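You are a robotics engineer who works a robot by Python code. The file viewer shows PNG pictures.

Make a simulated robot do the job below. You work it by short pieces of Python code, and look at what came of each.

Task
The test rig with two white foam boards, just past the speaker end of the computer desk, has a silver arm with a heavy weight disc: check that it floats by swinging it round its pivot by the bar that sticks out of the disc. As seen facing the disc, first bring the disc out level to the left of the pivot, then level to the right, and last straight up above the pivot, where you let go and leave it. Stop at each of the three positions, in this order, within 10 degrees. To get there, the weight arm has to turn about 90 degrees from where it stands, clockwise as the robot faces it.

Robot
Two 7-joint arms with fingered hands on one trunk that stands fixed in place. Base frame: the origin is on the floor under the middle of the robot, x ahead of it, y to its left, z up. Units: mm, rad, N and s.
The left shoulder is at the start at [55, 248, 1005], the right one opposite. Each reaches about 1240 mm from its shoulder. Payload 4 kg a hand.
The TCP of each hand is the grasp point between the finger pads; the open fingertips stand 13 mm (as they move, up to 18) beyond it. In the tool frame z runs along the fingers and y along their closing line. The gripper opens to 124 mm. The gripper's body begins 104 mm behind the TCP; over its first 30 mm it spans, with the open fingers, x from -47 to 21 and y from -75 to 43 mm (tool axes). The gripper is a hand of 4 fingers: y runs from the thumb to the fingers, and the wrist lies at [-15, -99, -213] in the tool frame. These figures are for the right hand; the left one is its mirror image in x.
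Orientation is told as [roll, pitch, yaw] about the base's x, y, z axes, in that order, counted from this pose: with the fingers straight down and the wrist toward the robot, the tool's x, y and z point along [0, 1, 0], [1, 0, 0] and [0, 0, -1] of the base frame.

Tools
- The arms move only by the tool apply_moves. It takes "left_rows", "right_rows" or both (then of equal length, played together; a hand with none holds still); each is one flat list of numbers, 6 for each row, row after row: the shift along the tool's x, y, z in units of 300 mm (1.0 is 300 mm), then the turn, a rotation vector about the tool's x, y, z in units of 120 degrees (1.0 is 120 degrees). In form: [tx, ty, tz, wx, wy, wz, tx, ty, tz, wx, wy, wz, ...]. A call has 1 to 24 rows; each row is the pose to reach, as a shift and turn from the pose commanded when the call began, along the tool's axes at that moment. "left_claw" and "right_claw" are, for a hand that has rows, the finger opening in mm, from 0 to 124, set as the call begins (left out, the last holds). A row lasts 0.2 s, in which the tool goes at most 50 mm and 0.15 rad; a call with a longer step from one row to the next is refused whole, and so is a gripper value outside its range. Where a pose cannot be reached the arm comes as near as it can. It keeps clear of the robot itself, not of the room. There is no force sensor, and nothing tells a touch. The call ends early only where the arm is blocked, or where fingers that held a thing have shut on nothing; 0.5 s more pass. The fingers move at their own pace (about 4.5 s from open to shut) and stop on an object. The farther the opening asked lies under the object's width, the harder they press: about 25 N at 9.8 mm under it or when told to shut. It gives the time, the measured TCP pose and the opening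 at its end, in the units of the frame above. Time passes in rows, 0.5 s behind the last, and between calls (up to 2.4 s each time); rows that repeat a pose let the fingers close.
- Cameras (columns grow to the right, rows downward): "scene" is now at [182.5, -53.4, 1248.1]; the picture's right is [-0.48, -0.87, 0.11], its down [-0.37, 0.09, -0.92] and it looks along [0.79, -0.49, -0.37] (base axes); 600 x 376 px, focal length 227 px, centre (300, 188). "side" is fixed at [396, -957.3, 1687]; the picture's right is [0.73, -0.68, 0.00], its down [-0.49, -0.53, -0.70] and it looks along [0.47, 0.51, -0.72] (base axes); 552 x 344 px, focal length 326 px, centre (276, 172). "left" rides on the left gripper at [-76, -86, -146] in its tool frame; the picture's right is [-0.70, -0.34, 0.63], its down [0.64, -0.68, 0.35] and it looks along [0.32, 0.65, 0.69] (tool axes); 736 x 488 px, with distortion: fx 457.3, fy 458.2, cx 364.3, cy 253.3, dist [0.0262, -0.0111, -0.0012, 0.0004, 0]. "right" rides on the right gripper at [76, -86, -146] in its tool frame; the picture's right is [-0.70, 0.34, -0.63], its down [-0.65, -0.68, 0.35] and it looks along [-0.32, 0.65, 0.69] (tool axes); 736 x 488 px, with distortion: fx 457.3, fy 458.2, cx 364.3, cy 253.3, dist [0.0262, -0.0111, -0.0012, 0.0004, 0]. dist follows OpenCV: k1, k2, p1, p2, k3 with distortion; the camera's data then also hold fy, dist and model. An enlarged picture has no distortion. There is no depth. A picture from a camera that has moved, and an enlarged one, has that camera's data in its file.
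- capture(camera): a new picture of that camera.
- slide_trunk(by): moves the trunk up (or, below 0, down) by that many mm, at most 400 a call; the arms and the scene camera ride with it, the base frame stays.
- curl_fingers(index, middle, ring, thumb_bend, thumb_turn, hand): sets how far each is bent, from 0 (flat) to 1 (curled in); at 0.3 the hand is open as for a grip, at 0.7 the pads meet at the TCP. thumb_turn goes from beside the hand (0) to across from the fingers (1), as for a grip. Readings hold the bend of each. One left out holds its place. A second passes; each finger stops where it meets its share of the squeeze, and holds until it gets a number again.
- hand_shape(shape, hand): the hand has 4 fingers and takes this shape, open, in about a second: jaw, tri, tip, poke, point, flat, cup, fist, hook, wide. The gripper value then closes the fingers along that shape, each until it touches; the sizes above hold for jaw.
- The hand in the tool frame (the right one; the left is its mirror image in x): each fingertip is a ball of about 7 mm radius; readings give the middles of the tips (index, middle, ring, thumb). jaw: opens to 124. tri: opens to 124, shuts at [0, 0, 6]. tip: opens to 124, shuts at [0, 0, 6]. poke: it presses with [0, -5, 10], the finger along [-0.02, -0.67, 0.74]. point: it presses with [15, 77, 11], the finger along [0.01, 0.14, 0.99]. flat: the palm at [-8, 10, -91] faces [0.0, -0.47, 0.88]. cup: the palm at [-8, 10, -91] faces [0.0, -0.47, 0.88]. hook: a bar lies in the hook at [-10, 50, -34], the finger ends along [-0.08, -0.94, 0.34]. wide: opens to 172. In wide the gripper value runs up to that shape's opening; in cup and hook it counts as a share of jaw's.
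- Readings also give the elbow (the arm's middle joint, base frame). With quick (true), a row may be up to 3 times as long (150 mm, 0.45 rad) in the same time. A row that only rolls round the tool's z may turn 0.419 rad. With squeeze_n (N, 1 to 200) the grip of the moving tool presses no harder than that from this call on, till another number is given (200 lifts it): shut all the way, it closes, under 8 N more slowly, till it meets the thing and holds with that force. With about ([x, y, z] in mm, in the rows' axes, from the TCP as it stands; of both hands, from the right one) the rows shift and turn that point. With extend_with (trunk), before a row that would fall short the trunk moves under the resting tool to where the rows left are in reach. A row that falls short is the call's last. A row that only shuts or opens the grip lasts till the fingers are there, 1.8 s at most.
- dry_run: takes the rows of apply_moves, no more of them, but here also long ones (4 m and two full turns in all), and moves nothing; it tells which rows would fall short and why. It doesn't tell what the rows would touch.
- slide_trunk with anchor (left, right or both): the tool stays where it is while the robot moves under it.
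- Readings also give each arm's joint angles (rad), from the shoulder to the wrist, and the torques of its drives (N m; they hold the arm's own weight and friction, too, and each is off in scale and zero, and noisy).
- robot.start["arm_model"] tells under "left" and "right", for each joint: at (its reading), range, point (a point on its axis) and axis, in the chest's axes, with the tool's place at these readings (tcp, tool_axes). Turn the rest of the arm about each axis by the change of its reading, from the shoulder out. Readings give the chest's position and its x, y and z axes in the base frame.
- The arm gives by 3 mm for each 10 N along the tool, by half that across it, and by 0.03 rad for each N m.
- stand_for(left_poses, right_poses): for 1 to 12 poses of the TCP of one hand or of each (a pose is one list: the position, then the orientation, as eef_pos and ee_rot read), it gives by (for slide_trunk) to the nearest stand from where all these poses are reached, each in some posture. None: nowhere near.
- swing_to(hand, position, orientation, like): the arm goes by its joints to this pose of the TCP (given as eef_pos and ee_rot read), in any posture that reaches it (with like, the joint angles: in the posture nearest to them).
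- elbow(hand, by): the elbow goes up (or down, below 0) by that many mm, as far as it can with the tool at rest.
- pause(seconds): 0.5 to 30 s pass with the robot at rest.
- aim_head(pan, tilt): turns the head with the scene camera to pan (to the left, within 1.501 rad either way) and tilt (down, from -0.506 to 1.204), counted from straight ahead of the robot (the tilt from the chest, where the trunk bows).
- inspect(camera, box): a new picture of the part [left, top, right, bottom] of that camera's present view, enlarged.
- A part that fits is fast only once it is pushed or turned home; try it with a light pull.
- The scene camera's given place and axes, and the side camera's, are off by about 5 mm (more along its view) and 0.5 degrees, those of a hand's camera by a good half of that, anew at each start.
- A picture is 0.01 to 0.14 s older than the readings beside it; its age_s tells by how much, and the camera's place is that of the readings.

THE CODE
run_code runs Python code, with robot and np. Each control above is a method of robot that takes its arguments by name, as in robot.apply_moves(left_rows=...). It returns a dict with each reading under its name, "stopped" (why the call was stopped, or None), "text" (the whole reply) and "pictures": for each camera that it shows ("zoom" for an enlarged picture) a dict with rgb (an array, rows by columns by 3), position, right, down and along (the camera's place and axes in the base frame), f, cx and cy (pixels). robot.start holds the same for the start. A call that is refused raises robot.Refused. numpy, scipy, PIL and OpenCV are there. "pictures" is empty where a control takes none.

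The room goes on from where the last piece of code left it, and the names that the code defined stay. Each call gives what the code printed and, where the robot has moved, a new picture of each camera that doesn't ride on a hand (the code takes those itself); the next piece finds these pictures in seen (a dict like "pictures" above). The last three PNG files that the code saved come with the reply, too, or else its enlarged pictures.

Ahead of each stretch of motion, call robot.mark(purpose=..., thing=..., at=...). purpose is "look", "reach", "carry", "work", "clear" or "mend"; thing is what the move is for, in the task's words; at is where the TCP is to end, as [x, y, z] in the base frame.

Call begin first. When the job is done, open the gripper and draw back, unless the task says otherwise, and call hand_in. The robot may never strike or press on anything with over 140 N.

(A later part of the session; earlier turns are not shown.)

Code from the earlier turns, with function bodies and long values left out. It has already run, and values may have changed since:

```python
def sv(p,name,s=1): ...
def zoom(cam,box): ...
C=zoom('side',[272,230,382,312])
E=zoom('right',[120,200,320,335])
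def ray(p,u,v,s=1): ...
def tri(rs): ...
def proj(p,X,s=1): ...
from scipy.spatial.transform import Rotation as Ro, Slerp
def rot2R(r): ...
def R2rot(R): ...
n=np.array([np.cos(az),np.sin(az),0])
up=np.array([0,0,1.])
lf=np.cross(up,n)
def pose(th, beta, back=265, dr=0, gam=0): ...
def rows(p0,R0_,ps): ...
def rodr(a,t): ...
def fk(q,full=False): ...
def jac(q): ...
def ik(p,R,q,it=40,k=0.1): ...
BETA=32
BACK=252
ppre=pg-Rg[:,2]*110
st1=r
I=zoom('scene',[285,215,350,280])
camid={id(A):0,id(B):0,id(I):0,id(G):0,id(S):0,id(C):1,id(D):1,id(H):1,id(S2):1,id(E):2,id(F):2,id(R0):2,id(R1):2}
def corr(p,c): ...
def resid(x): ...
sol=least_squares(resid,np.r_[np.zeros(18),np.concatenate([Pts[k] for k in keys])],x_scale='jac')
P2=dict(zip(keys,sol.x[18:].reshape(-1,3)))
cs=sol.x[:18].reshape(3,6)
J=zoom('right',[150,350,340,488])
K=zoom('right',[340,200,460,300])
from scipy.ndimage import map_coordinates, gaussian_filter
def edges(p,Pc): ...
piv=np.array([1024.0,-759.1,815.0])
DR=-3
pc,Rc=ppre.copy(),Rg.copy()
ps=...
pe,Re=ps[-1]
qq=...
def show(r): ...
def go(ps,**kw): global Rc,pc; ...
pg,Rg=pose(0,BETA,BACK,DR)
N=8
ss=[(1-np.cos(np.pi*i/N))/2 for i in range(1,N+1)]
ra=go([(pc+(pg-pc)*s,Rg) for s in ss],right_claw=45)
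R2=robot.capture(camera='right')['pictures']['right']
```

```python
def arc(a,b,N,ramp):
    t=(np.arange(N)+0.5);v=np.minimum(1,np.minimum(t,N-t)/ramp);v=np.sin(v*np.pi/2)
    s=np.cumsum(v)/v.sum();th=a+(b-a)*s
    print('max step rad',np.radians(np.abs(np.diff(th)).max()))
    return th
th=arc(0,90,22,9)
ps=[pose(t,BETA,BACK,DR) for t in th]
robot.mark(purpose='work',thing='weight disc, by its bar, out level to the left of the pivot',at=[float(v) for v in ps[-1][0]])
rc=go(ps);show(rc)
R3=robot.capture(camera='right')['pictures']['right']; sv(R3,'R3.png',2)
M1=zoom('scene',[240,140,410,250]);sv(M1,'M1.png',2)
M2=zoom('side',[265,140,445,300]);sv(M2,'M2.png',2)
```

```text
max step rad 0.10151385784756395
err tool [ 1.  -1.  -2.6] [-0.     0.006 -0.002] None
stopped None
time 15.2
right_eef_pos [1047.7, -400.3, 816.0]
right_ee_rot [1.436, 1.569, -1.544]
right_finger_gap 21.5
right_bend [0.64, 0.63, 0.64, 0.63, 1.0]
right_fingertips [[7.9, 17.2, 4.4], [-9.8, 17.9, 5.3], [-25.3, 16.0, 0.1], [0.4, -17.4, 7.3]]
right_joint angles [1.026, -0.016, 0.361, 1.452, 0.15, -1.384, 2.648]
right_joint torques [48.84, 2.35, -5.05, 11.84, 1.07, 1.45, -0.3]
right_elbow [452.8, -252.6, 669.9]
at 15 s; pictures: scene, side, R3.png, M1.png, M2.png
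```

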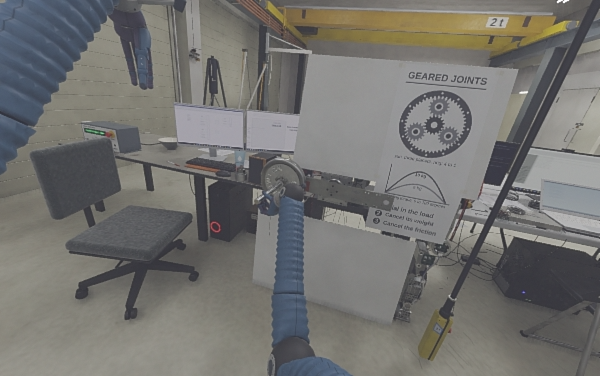

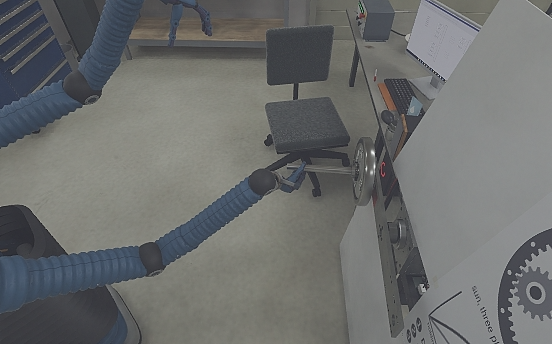

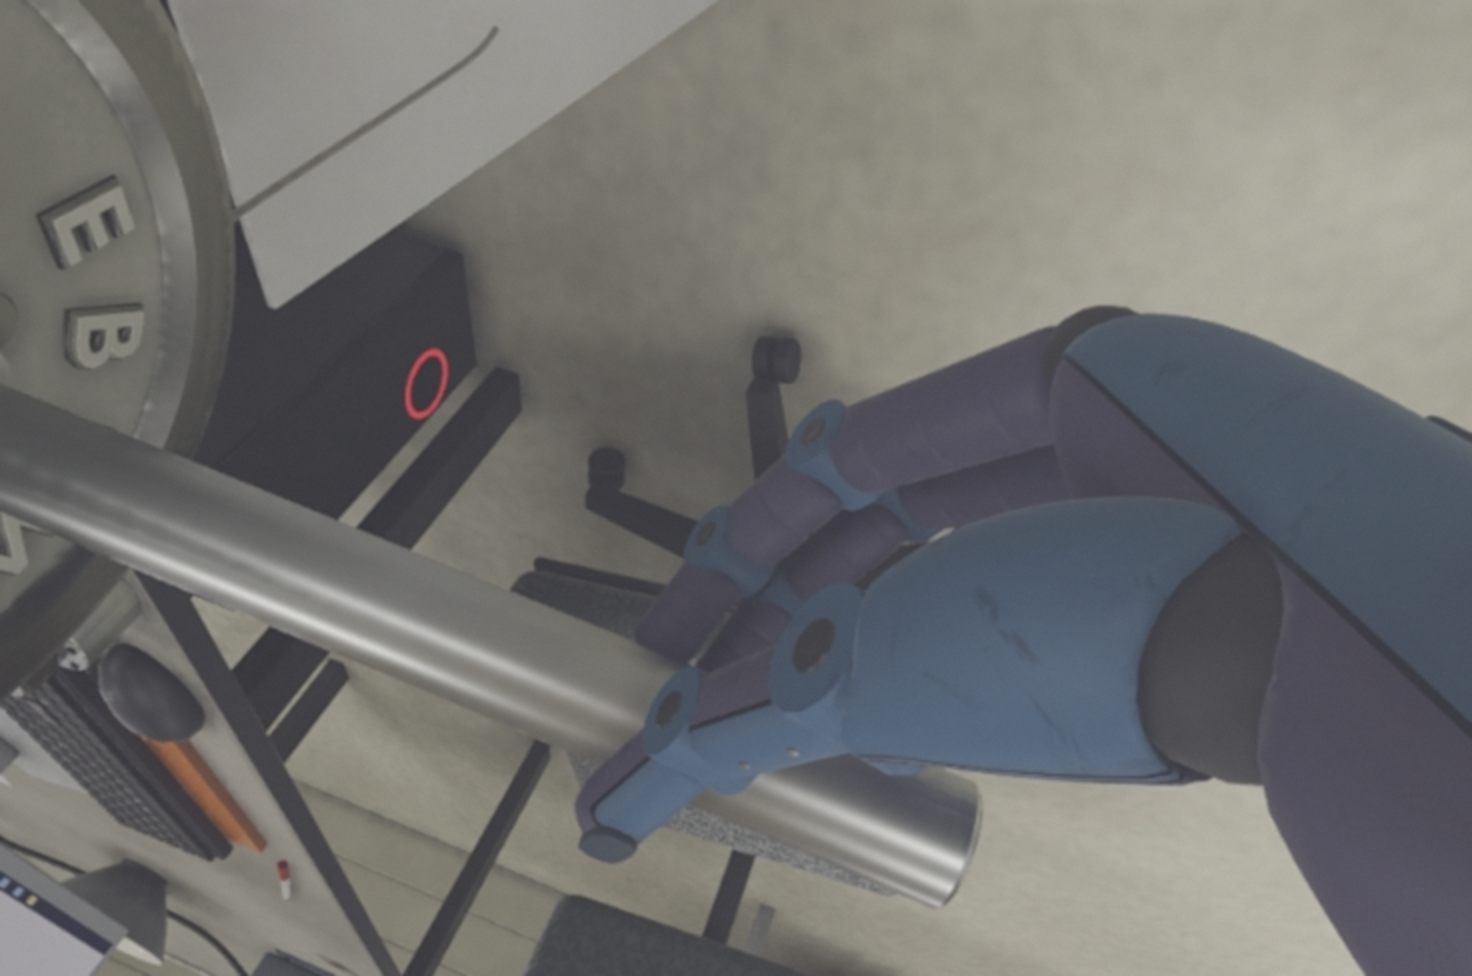

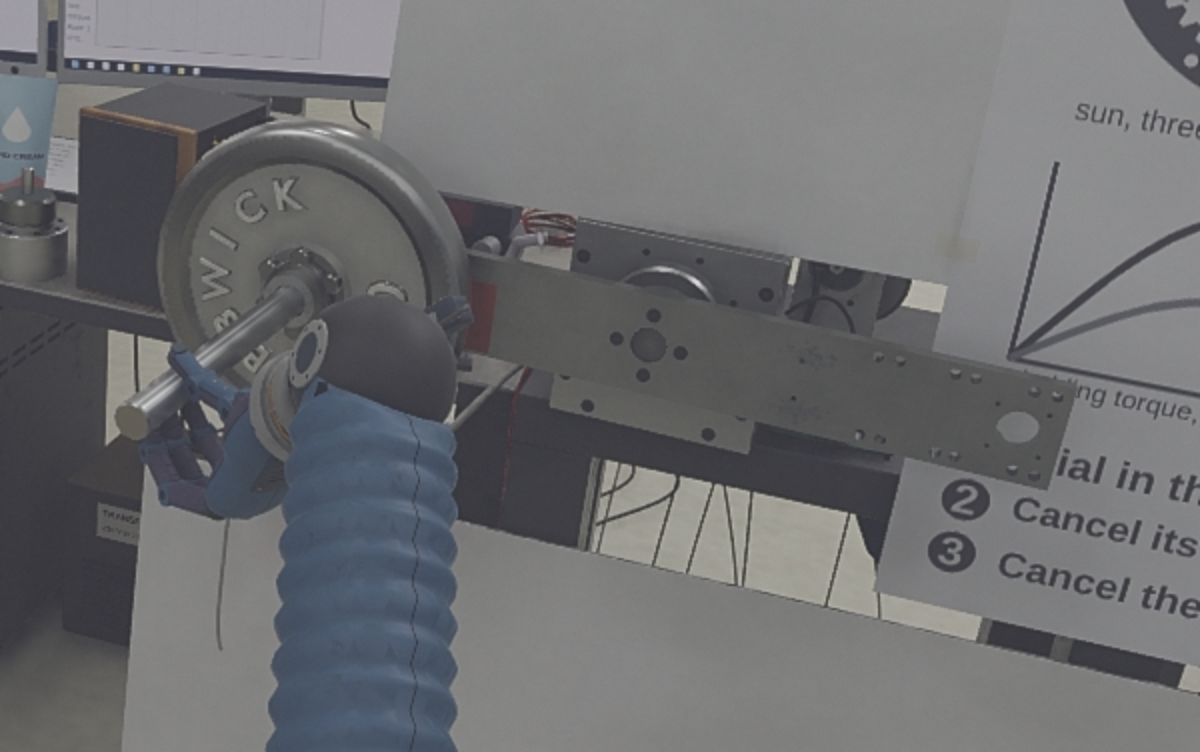

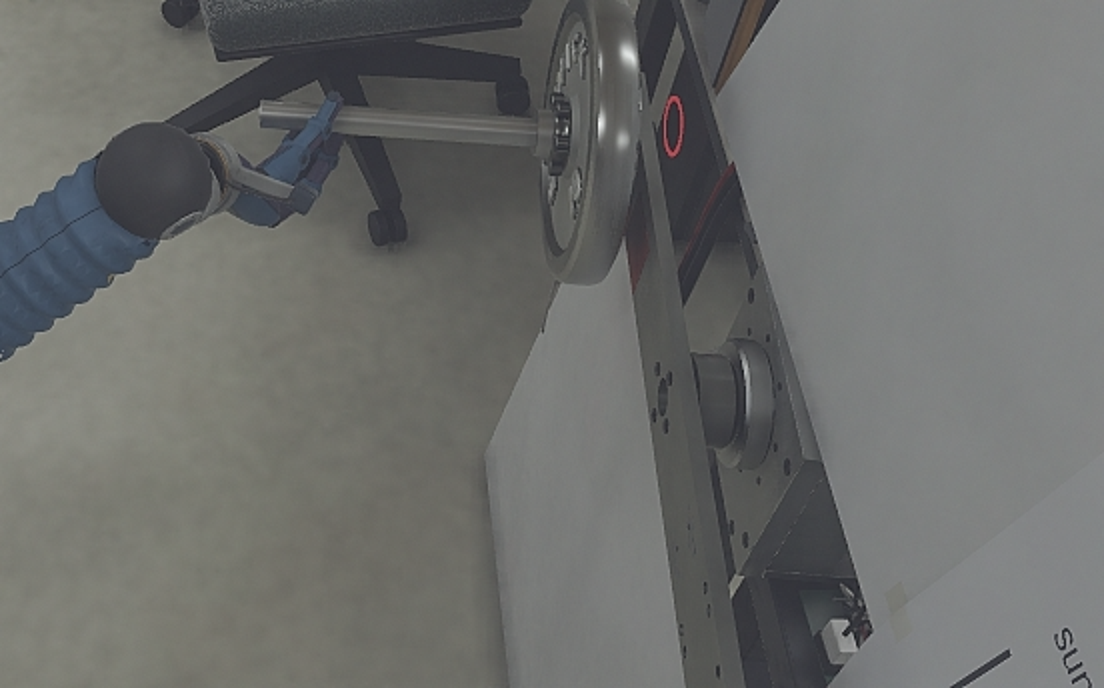

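```python
def onplane(p,ci,u,v,off=0):
    o,d=ray(corr(p,cs[ci]),u,v,2);X=o+d*((piv+n*off-o)@n)/(d@n);return np.array([(X-piv)@lf,(X-piv)@up])
a=onplane(M1,0,648,345);b=onplane(M1,0,1018,427);t=onplane(M1,0,131,421,-311.5)
print(a,b,t,'angle',np.degrees(np.arctan2((a-b)[0],-(a-b)[1])))
piv=piv-up*2.2-lf*0.4;RAD=259.5
ps=[pose(t,BETA,BACK,DR) for t in np.linspace(78,-180,23)]
pe,Re=ps[-1];ps.append((pe-n*150-up*60,Re))
print(robot.dry_run(right_rows=rows(pc,Rc,ps))['text'])
th=arc(90,-90,24,4)
```

```text
[ 0.393 -0.037] [-265.402    0.312] [261.165  -0.745] angle 89.92489724370813
right hand would fall short: row 16, 17, 18, 19, 20, 21, 22, 23, 24 (row 16: joint 3, 6 at its end (1 is at the shoulder); short by 15.0 mm and 1.885 rad; another posture of the arm reaches the last pose; with extend_with the robot looks for a place from which the rows are in reach)
right fingertips at the last pose, as now bent (base frame): [[775.0, -454.0, 1008.0], [767.0, -443.0, 1018.0], [755.0, -432.0, 1023.0], [747.0, -473.0, 1015.0]]
max step rad 0.14870859608468764
at 15 s; pictures: scene, side
```

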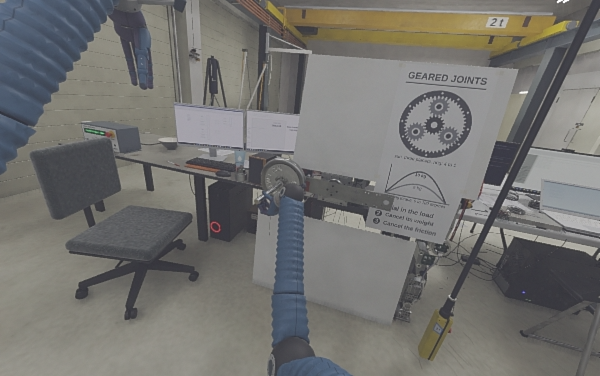

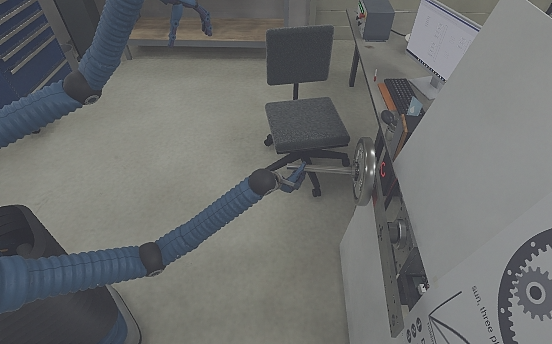

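```python
def rows(p0,R0_,ps):
    out=[];prev=np.zeros(3)
    for p,R in ps:
        w=Ro.from_matrix(R0_.T@R).as_rotvec();a=np.linalg.norm(w)
        if a>1e-6:
            w2=w*(1-2*np.pi/a)
            if np.linalg.norm(w2-prev)<np.linalg.norm(w-prev): w=w2
        prev=w;out+=list(R0_.T@(p-p0)/300)+list(w/np.radians(120))
    return [float(v) for v in out]
print(robot.dry_run(right_rows=rows(pc,Rc,ps))['text'])
ps2=[pose(t,BETA,BACK,DR) for t in th]
print(np.array(rows(pc,Rc,ps2)).reshape(-1,6)[-3:])
print(robot.dry_run(right_rows=rows(pc,Rc,ps2))['text'])
```

```text
every row is in reach
right fingertips at the last pose, as now bent (base frame): [[775.0, -454.0, 1008.0], [767.0, -443.0, 1018.0], [755.0, -432.0, 1023.0], [747.0, -473.0, 1015.0]]
[[ 0.908  0.103 -1.453 -1.227  0.    -0.767]
 [ 0.911  0.032 -1.457 -1.26   0.    -0.788]
 [ 0.911  0.007 -1.458 -1.272  0.    -0.795]]
every row is in reach
right fingertips at the last pose, as now bent (base frame): [[671.0, -747.0, 830.0], [654.0, -743.0, 831.0], [641.0, -734.0, 829.0], [663.0, -748.0, 796.0]]
at 15 s; pictures: scene, side
```

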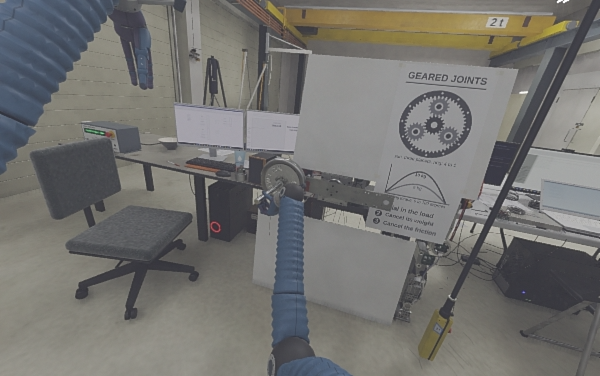

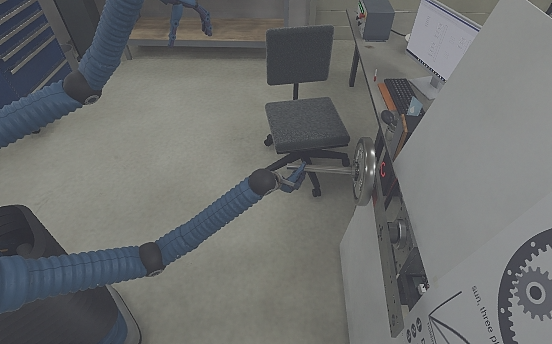

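```python
robot.mark(purpose='work',thing='weight disc, stopped level to the left of the pivot',at=[float(v) for v in pc])
robot.pause(seconds=1.0)
robot.mark(purpose='work',thing='weight disc, by its bar, level to the right of the pivot',at=[float(v) for v in ps2[-1][0]])
rd=go(ps2);show(rd)
R4=robot.capture(camera='right')['pictures']['right']; sv(R4,'R4.png',2)
M3=zoom('scene',[270,150,440,260]);sv(M3,'M3.png',2)
M4=zoom('side',[220,190,445,344]);sv(M4,'M4.png',2)
```

```text
err tool [ 0.5  2.4 -1.4] [-0.004  0.001 -0.006] None
stopped None
time 21.7
right_eef_pos [665.5, -740.0, 815.2]
right_ee_rot [-2.168, -1.563, 0.312]
right_finger_gap 21.0
right_bend [0.63, 0.63, 0.64, 0.63, 1.0]
right_fingertips [[8.2, 17.0, 5.3], [-9.8, 17.9, 5.3], [-25.2, 17.1, -0.1], [1.0, -17.1, 6.6]]
right_joint angles [0.565, 0.511, 0.017, 1.564, -1.761, -1.56, 1.14]
right_joint torques [26.77, 22.3, 10.64, 12.79, -1.52, -2.34, -0.57]
right_elbow [245.7, -502.1, 590.8]
at 22 s; pictures: scene, side, R4.png, M3.png, M4.png
```

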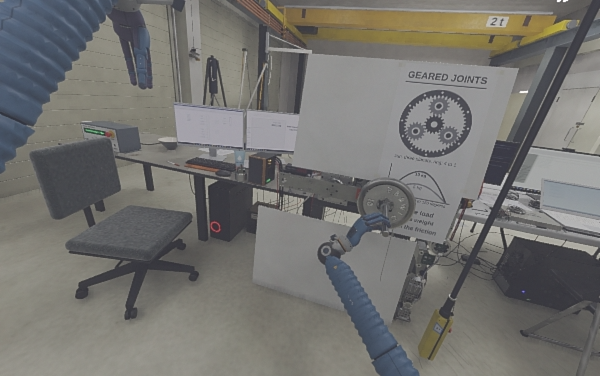

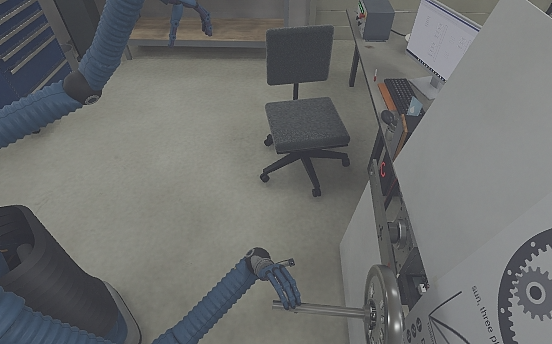

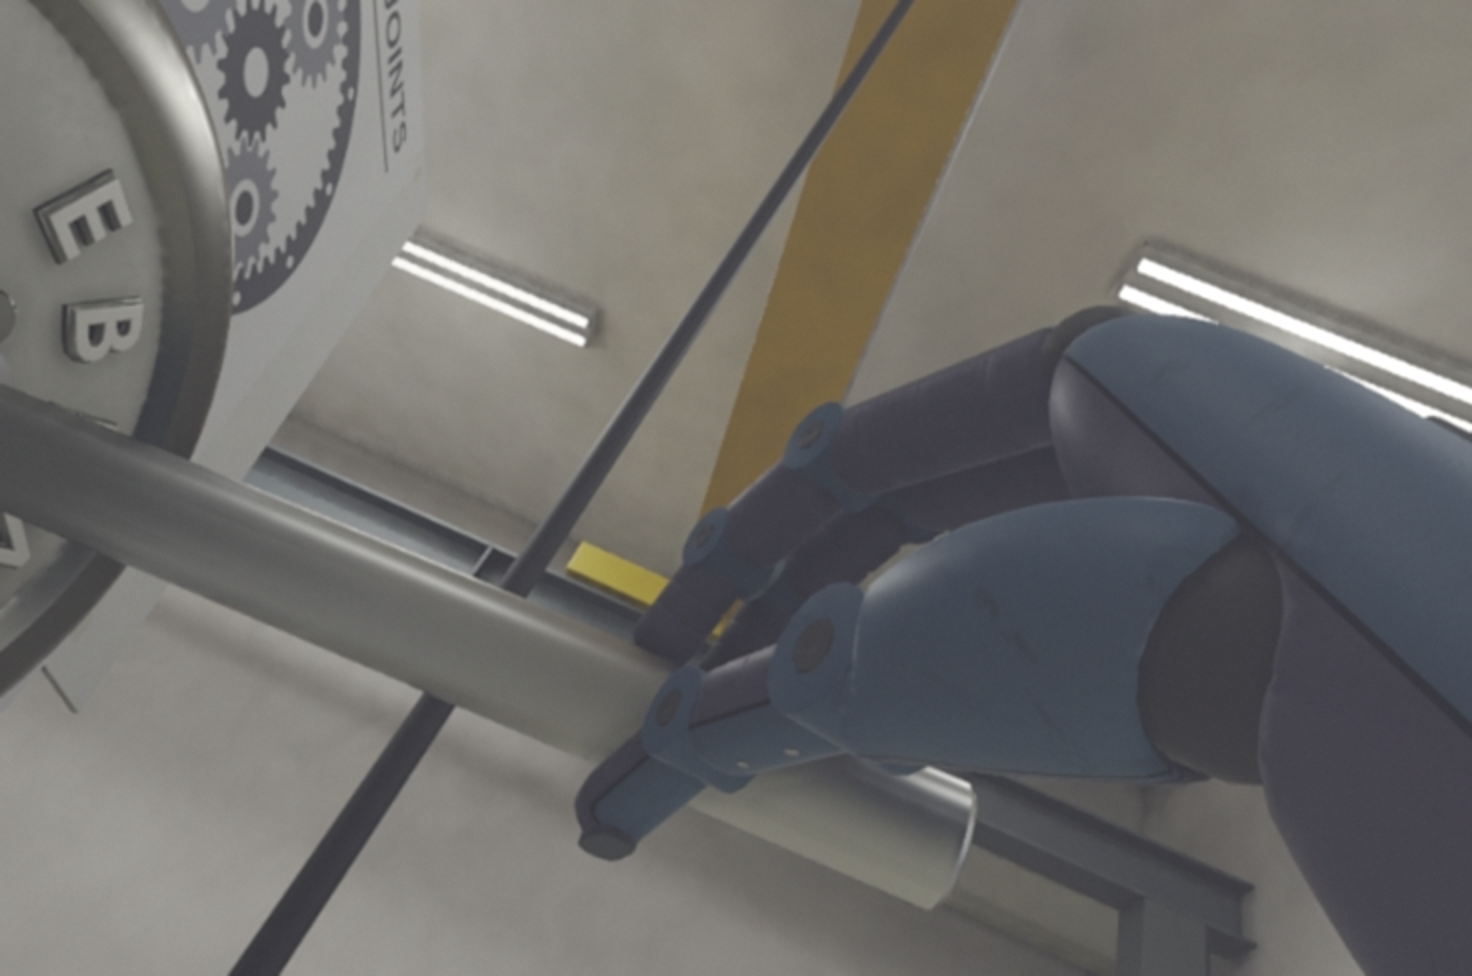

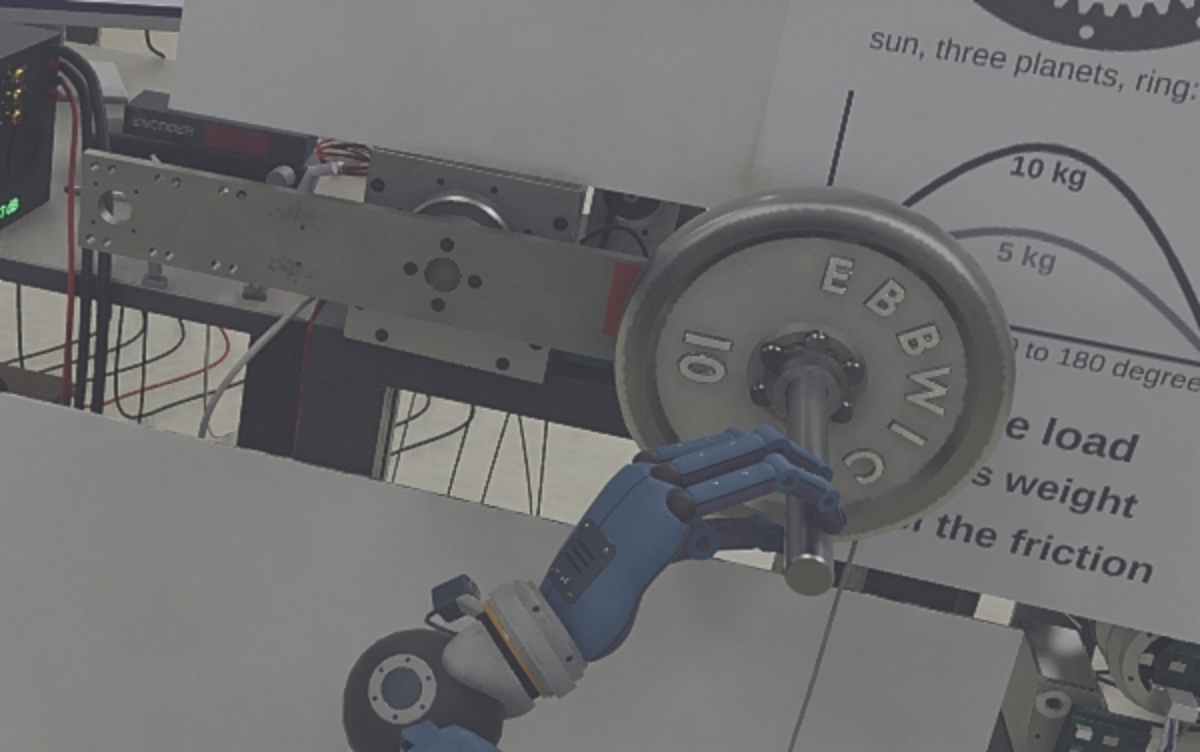

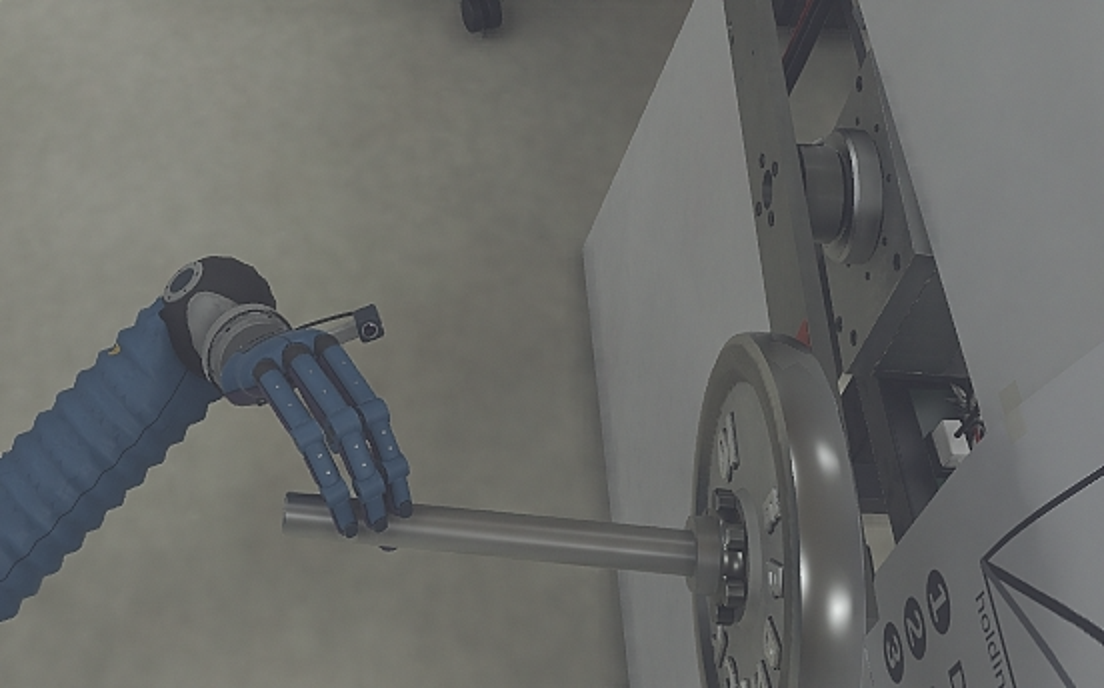

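```python
a=onplane(M3,0,442,274);b=onplane(M3,0,115,207)
ang=np.degrees(np.arctan2((a-b)[0],-(a-b)[1]));print(a,b,'angle',ang)
assert abs(ang+90)<4
ps3=[pose(t,BETA,BACK,DR-0.7) for t in arc(-90,-180,20,8)]
dr_=robot.dry_run(right_rows=rows(pc,Rc,ps3))['text'];print(dr_);assert dr_.startswith('every row')
robot.pause(seconds=1.0)
robot.mark(purpose='work',thing='weight disc, by its bar, straight up above the pivot',at=[float(v) for v in ps3[-1][0]])
re_=go(ps3);show(re_)
R5=robot.capture(camera='right')['pictures']['right']; sv(R5,'R5.png',2)
M5=zoom('scene',[270,105,410,245]);sv(M5,'M5.png',2)
M6=zoom('side',[230,110,445,290]);sv(M6,'M6.png',2)
```

```text
[0.912 2.417] [265.962  -2.201] angle -90.99813443233352
max step rad 0.11060156681278287
every row is in reach
right fingertips at the last pose, as now bent (base frame): [[875.0, -567.0, 1069.0], [866.0, -555.0, 1078.0], [855.0, -544.0, 1082.0], [847.0, -586.0, 1074.0]]
err tool [ 0.1 -0.6 -1.2] [ 0.002  0.001 -0.003] None
stopped None
time 27.7
right_eef_pos [855.6, -570.9, 1067.5]
right_ee_rot [-2.582, 0.0, 0.722]
right_finger_gap 20.6
right_bend [0.64, 0.64, 0.64, 0.63, 1.0]
right_fingertips [[8.5, 16.2, 5.0], [-8.7, 18.6, 3.9], [-25.0, 16.7, 0.4], [-0.9, -17.6, 7.5]]
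right_joint angles [0.764, 0.913, -0.3, 1.721, -1.709, -0.412, 0.29]
right_joint torques [35.62, 26.75, 16.74, 8.22, -0.46, -1.05, -0.21]
right_elbow [253.3, -654.3, 742.1]
at 28 s; pictures: scene, side, R5.png, M5.png, M6.png
```

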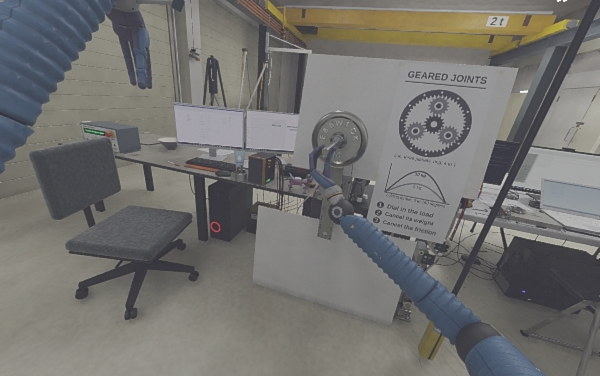

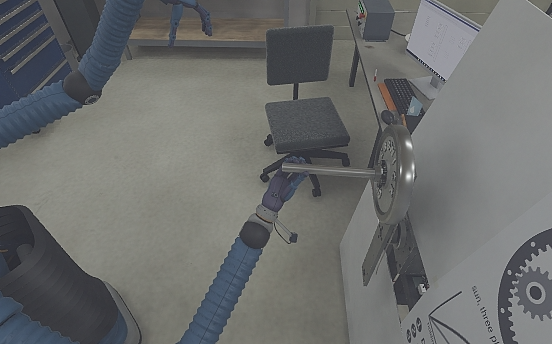

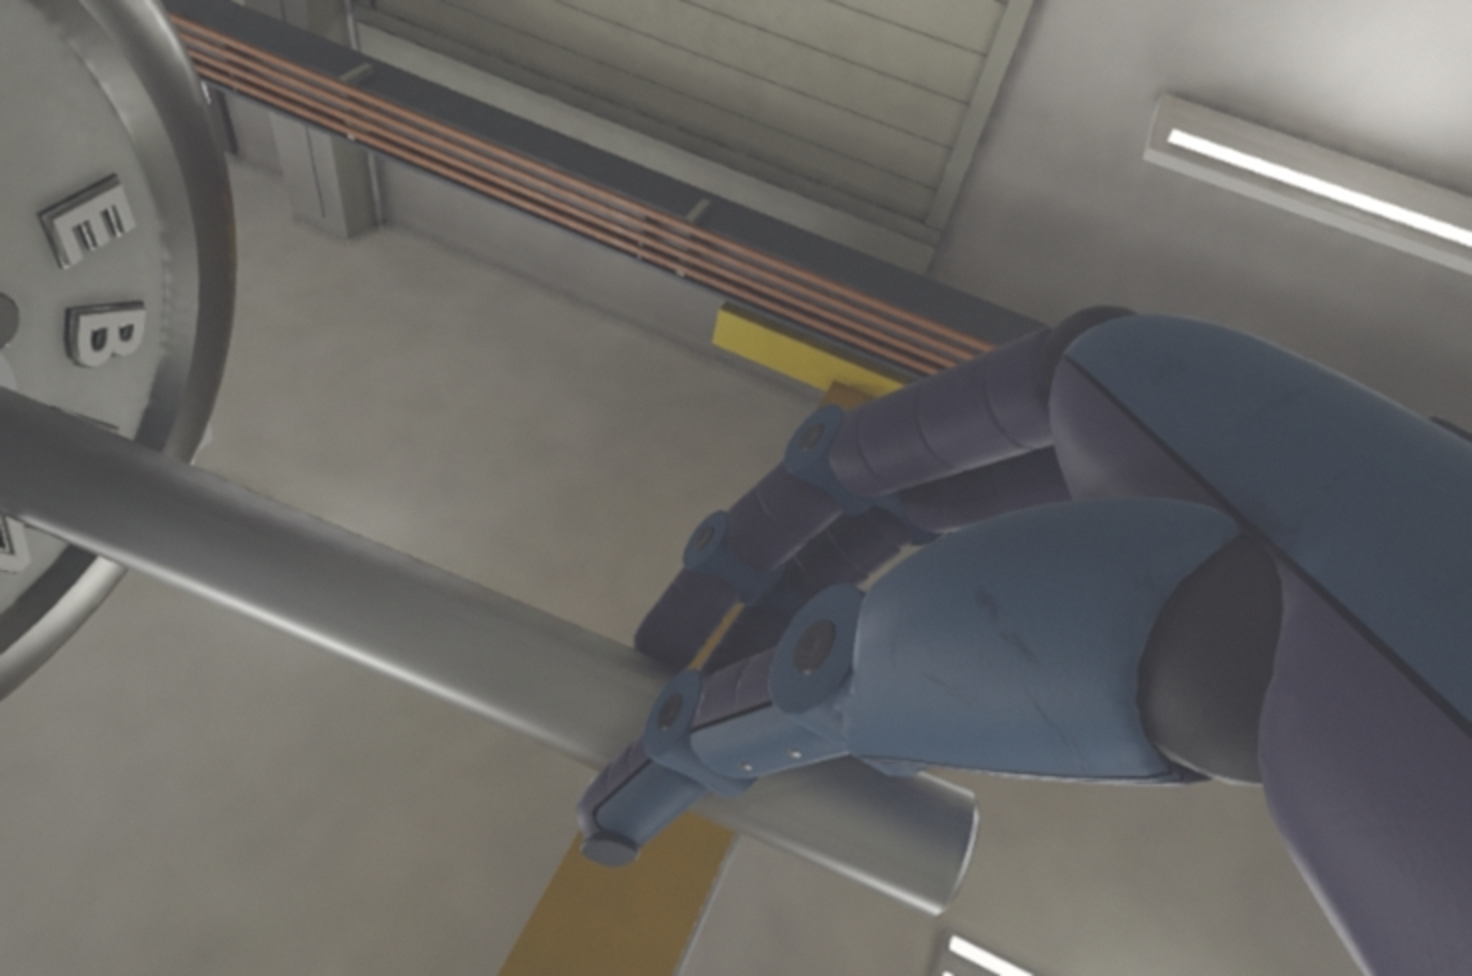

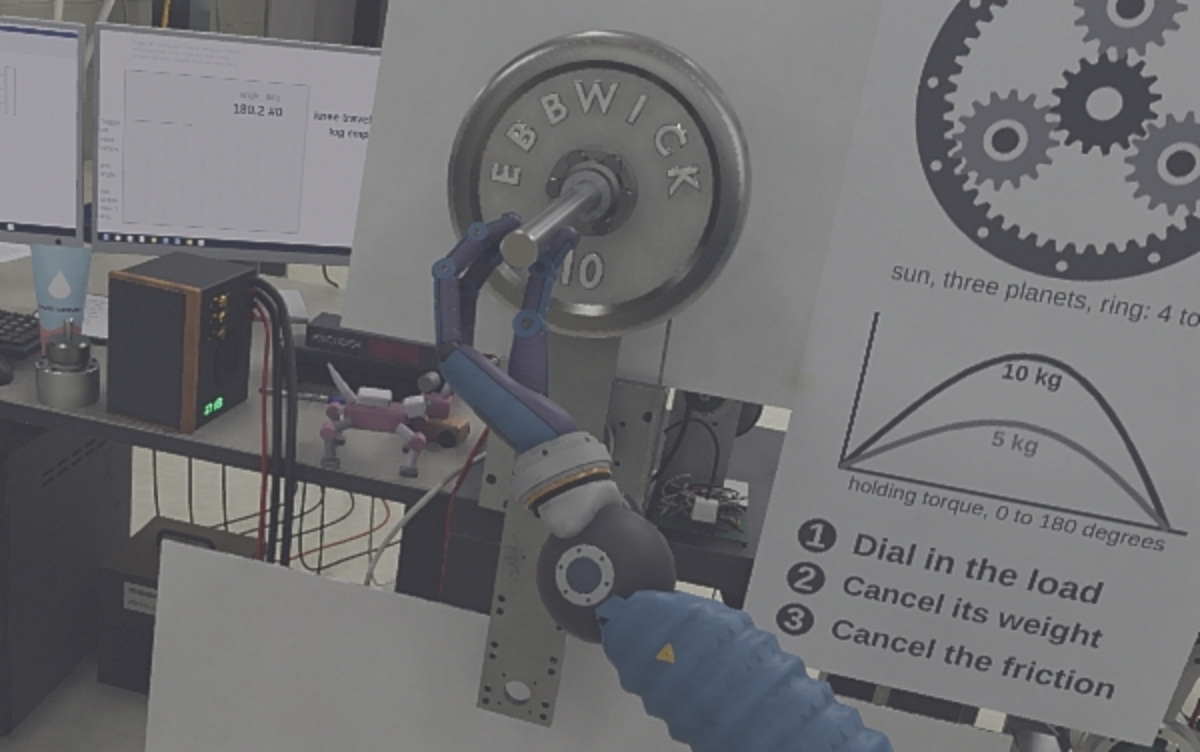

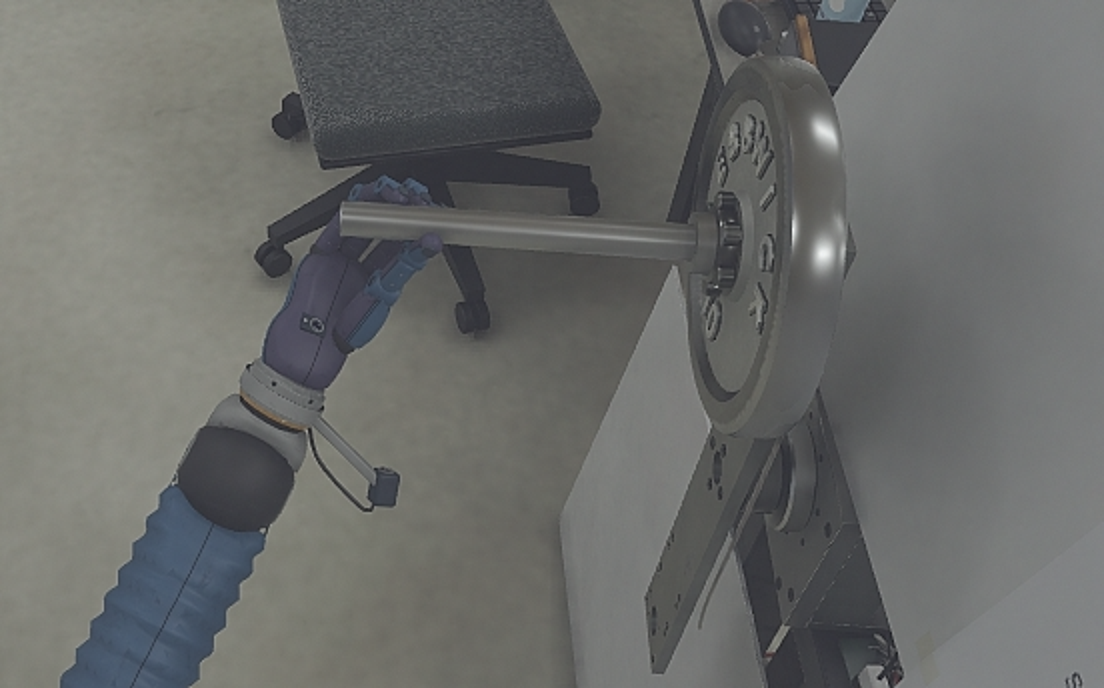

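```python
robot.mark(purpose='clear',thing='bar that sticks out of the weight disc',at=[float(v) for v in pc])
rf=go([(pc,Rc)],right_claw=70);show(rf)
sv(robot.capture(camera='right')['pictures']['right'],'R6.png',1)
M7=zoom('scene',[260,105,370,175]);sv(M7,'M7.png',2)
```

```text
err tool [-0.5  0.9  0. ] [ 0.002  0.001 -0.003] None
stopped None
time 30.7
right_eef_pos [856.8, -570.0, 1068.9]
right_ee_rot [-2.582, 0.0, 0.722]
right_finger_gap 70.6
right_bend [0.47, 0.48, 0.47, 0.47, 1.0]
right_fingertips [[8.5, 42.9, 4.8], [-9.0, 41.7, 5.4], [-25.3, 43.0, 0.8], [-0.4, -42.4, 5.1]]
right_joint angles [0.768, 0.911, -0.3, 1.721, -1.709, -0.41, 0.288]
right_joint torques [31.96, 24.87, 14.53, 7.2, -0.14, -0.69, -0.07]
right_elbow [255.1, -651.1, 743.9]
at 31 s; pictures: scene, side, R6.png, M7.png
```

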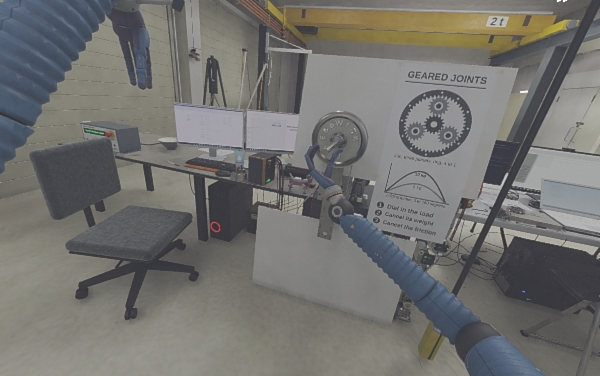

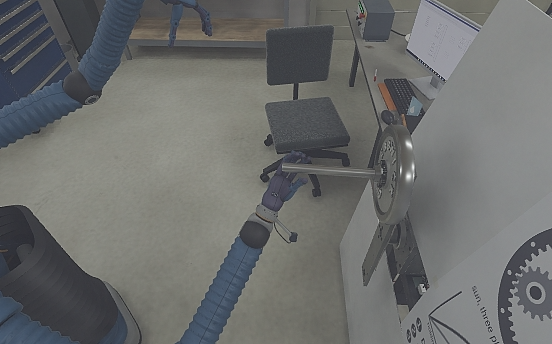

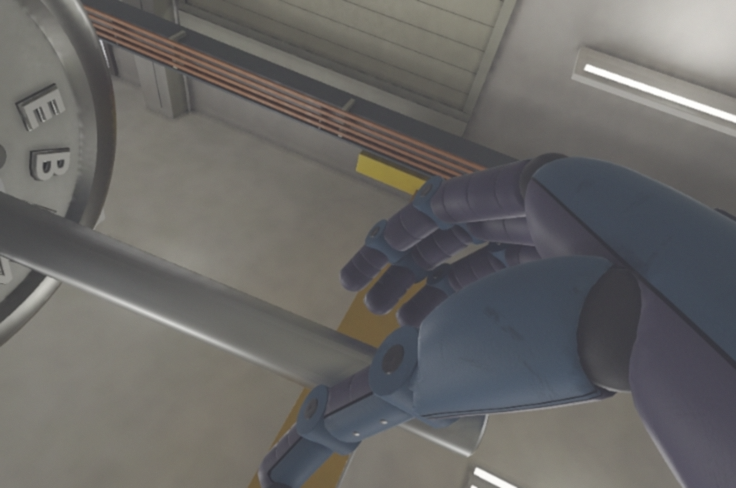

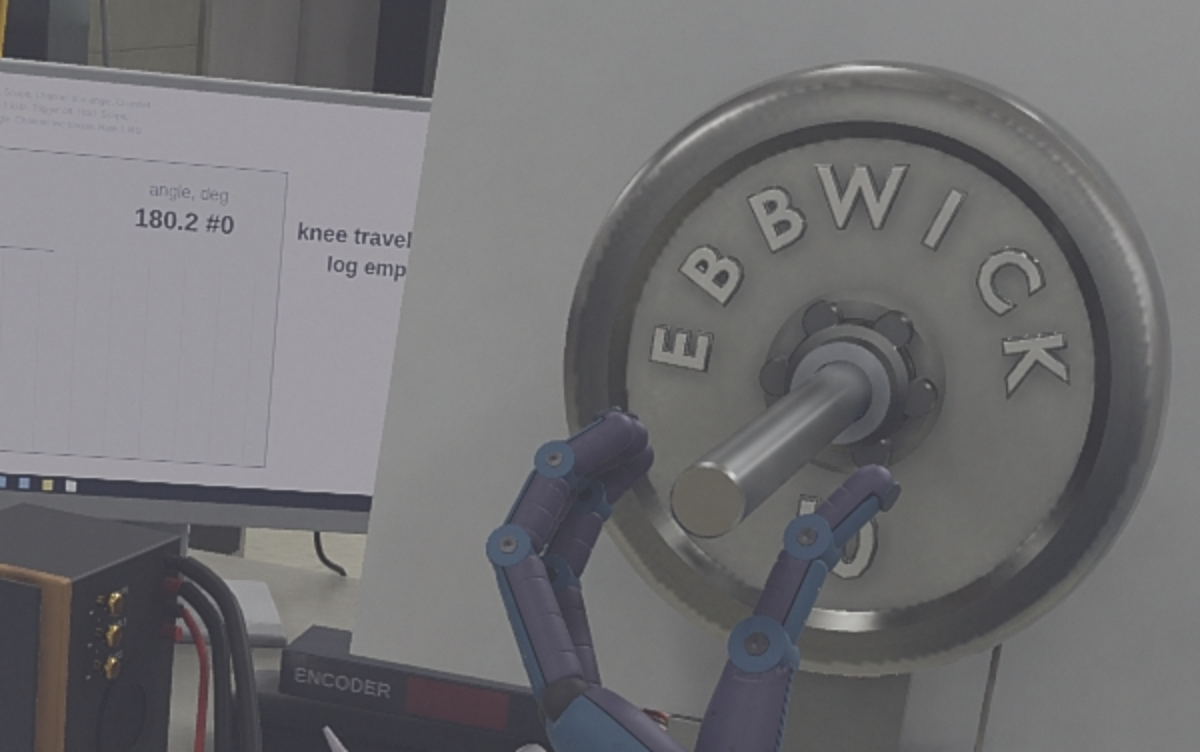

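```python
pe=pc-n*190-up*70
N=10;ps4=[(pc+(pe-pc)*(1-np.cos(np.pi*i/N))/2,Rc) for i in range(1,N+1)]
dr_=robot.dry_run(right_rows=rows(pc,Rc,ps4))['text'];print(dr_);assert dr_.startswith('every row')
robot.mark(purpose='clear',thing='bar that sticks out of the weight disc',at=[float(v) for v in pe])
rg=go(ps4,right_claw=124);show(rg)
M8=zoom('scene',[260,105,370,175]);sv(M8,'M8.png',2)
M9=zoom('scene',[170,90,470,330]);sv(M9,'M9.png',2)
```

```text
every row is in reach
right fingertips at the last pose, as now bent (base frame): [[768.0, -408.0, 999.0], [758.0, -397.0, 1008.0], [748.0, -384.0, 1012.0], [700.0, -459.0, 1003.0]]
err tool [-0.1 -0.3 -1.3] [ 0.002  0.001 -0.003] None
stopped None
time 33.1
right_eef_pos [729.5, -428.5, 997.5]
right_ee_rot [-2.582, 0.0, 0.722]
right_finger_gap 115.0
right_bend [0.3, 0.3, 0.3, 0.04, 0.98]
right_fingertips [[8.3, 69.1, 4.6], [-9.0, 68.3, 5.0], [-25.6, 70.0, -0.2], [0.5, -67.9, 1.1]]
right_joint angles [0.461, 0.81, -0.234, 2.103, -1.463, -0.517, -0.204]
right_joint torques [23.28, 24.04, 13.34, 8.45, -0.42, -0.55, -0.05]
right_elbow [178.1, -617.7, 659.9]
at 33 s; pictures: scene, side, M8.png, M9.png
```

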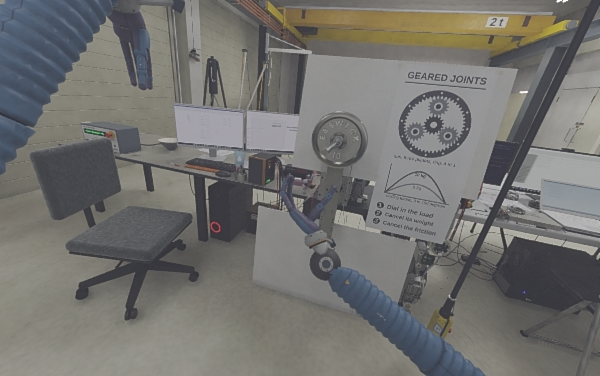

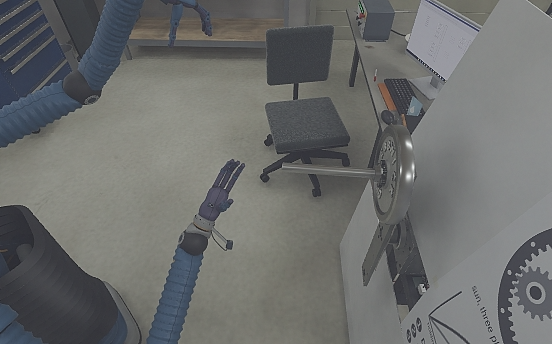

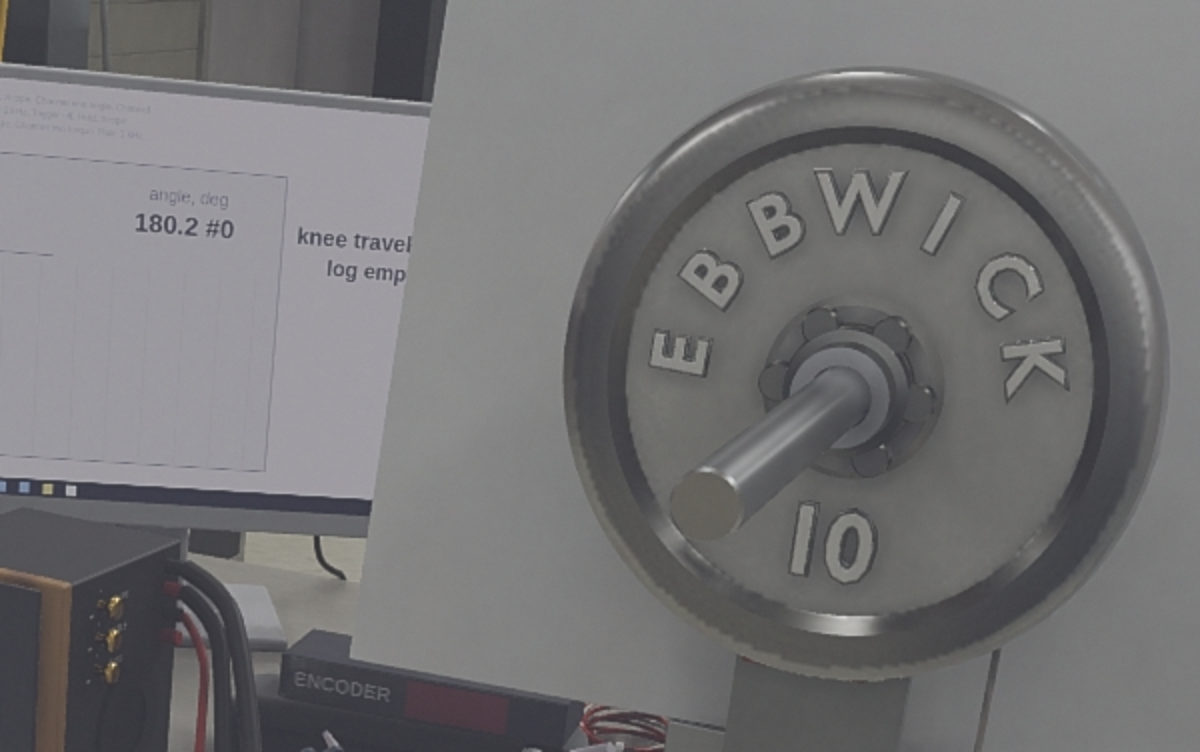

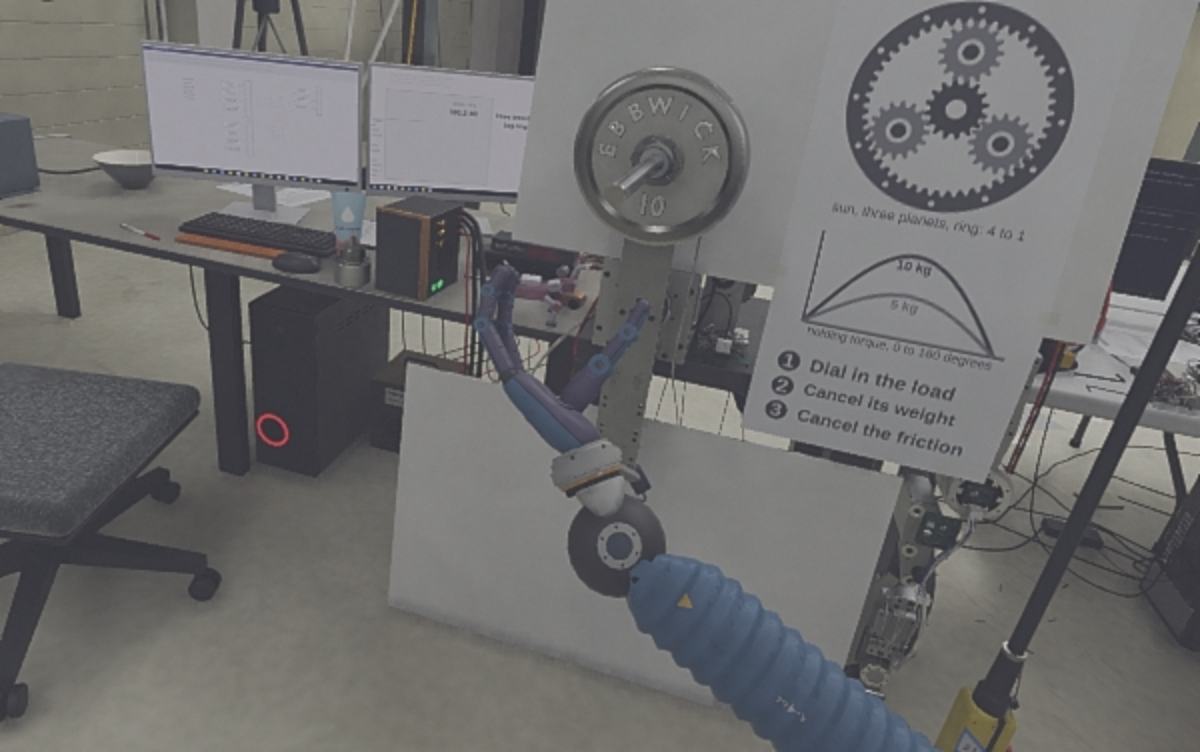

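Request:
hand_in()

```text
Handed in.
```

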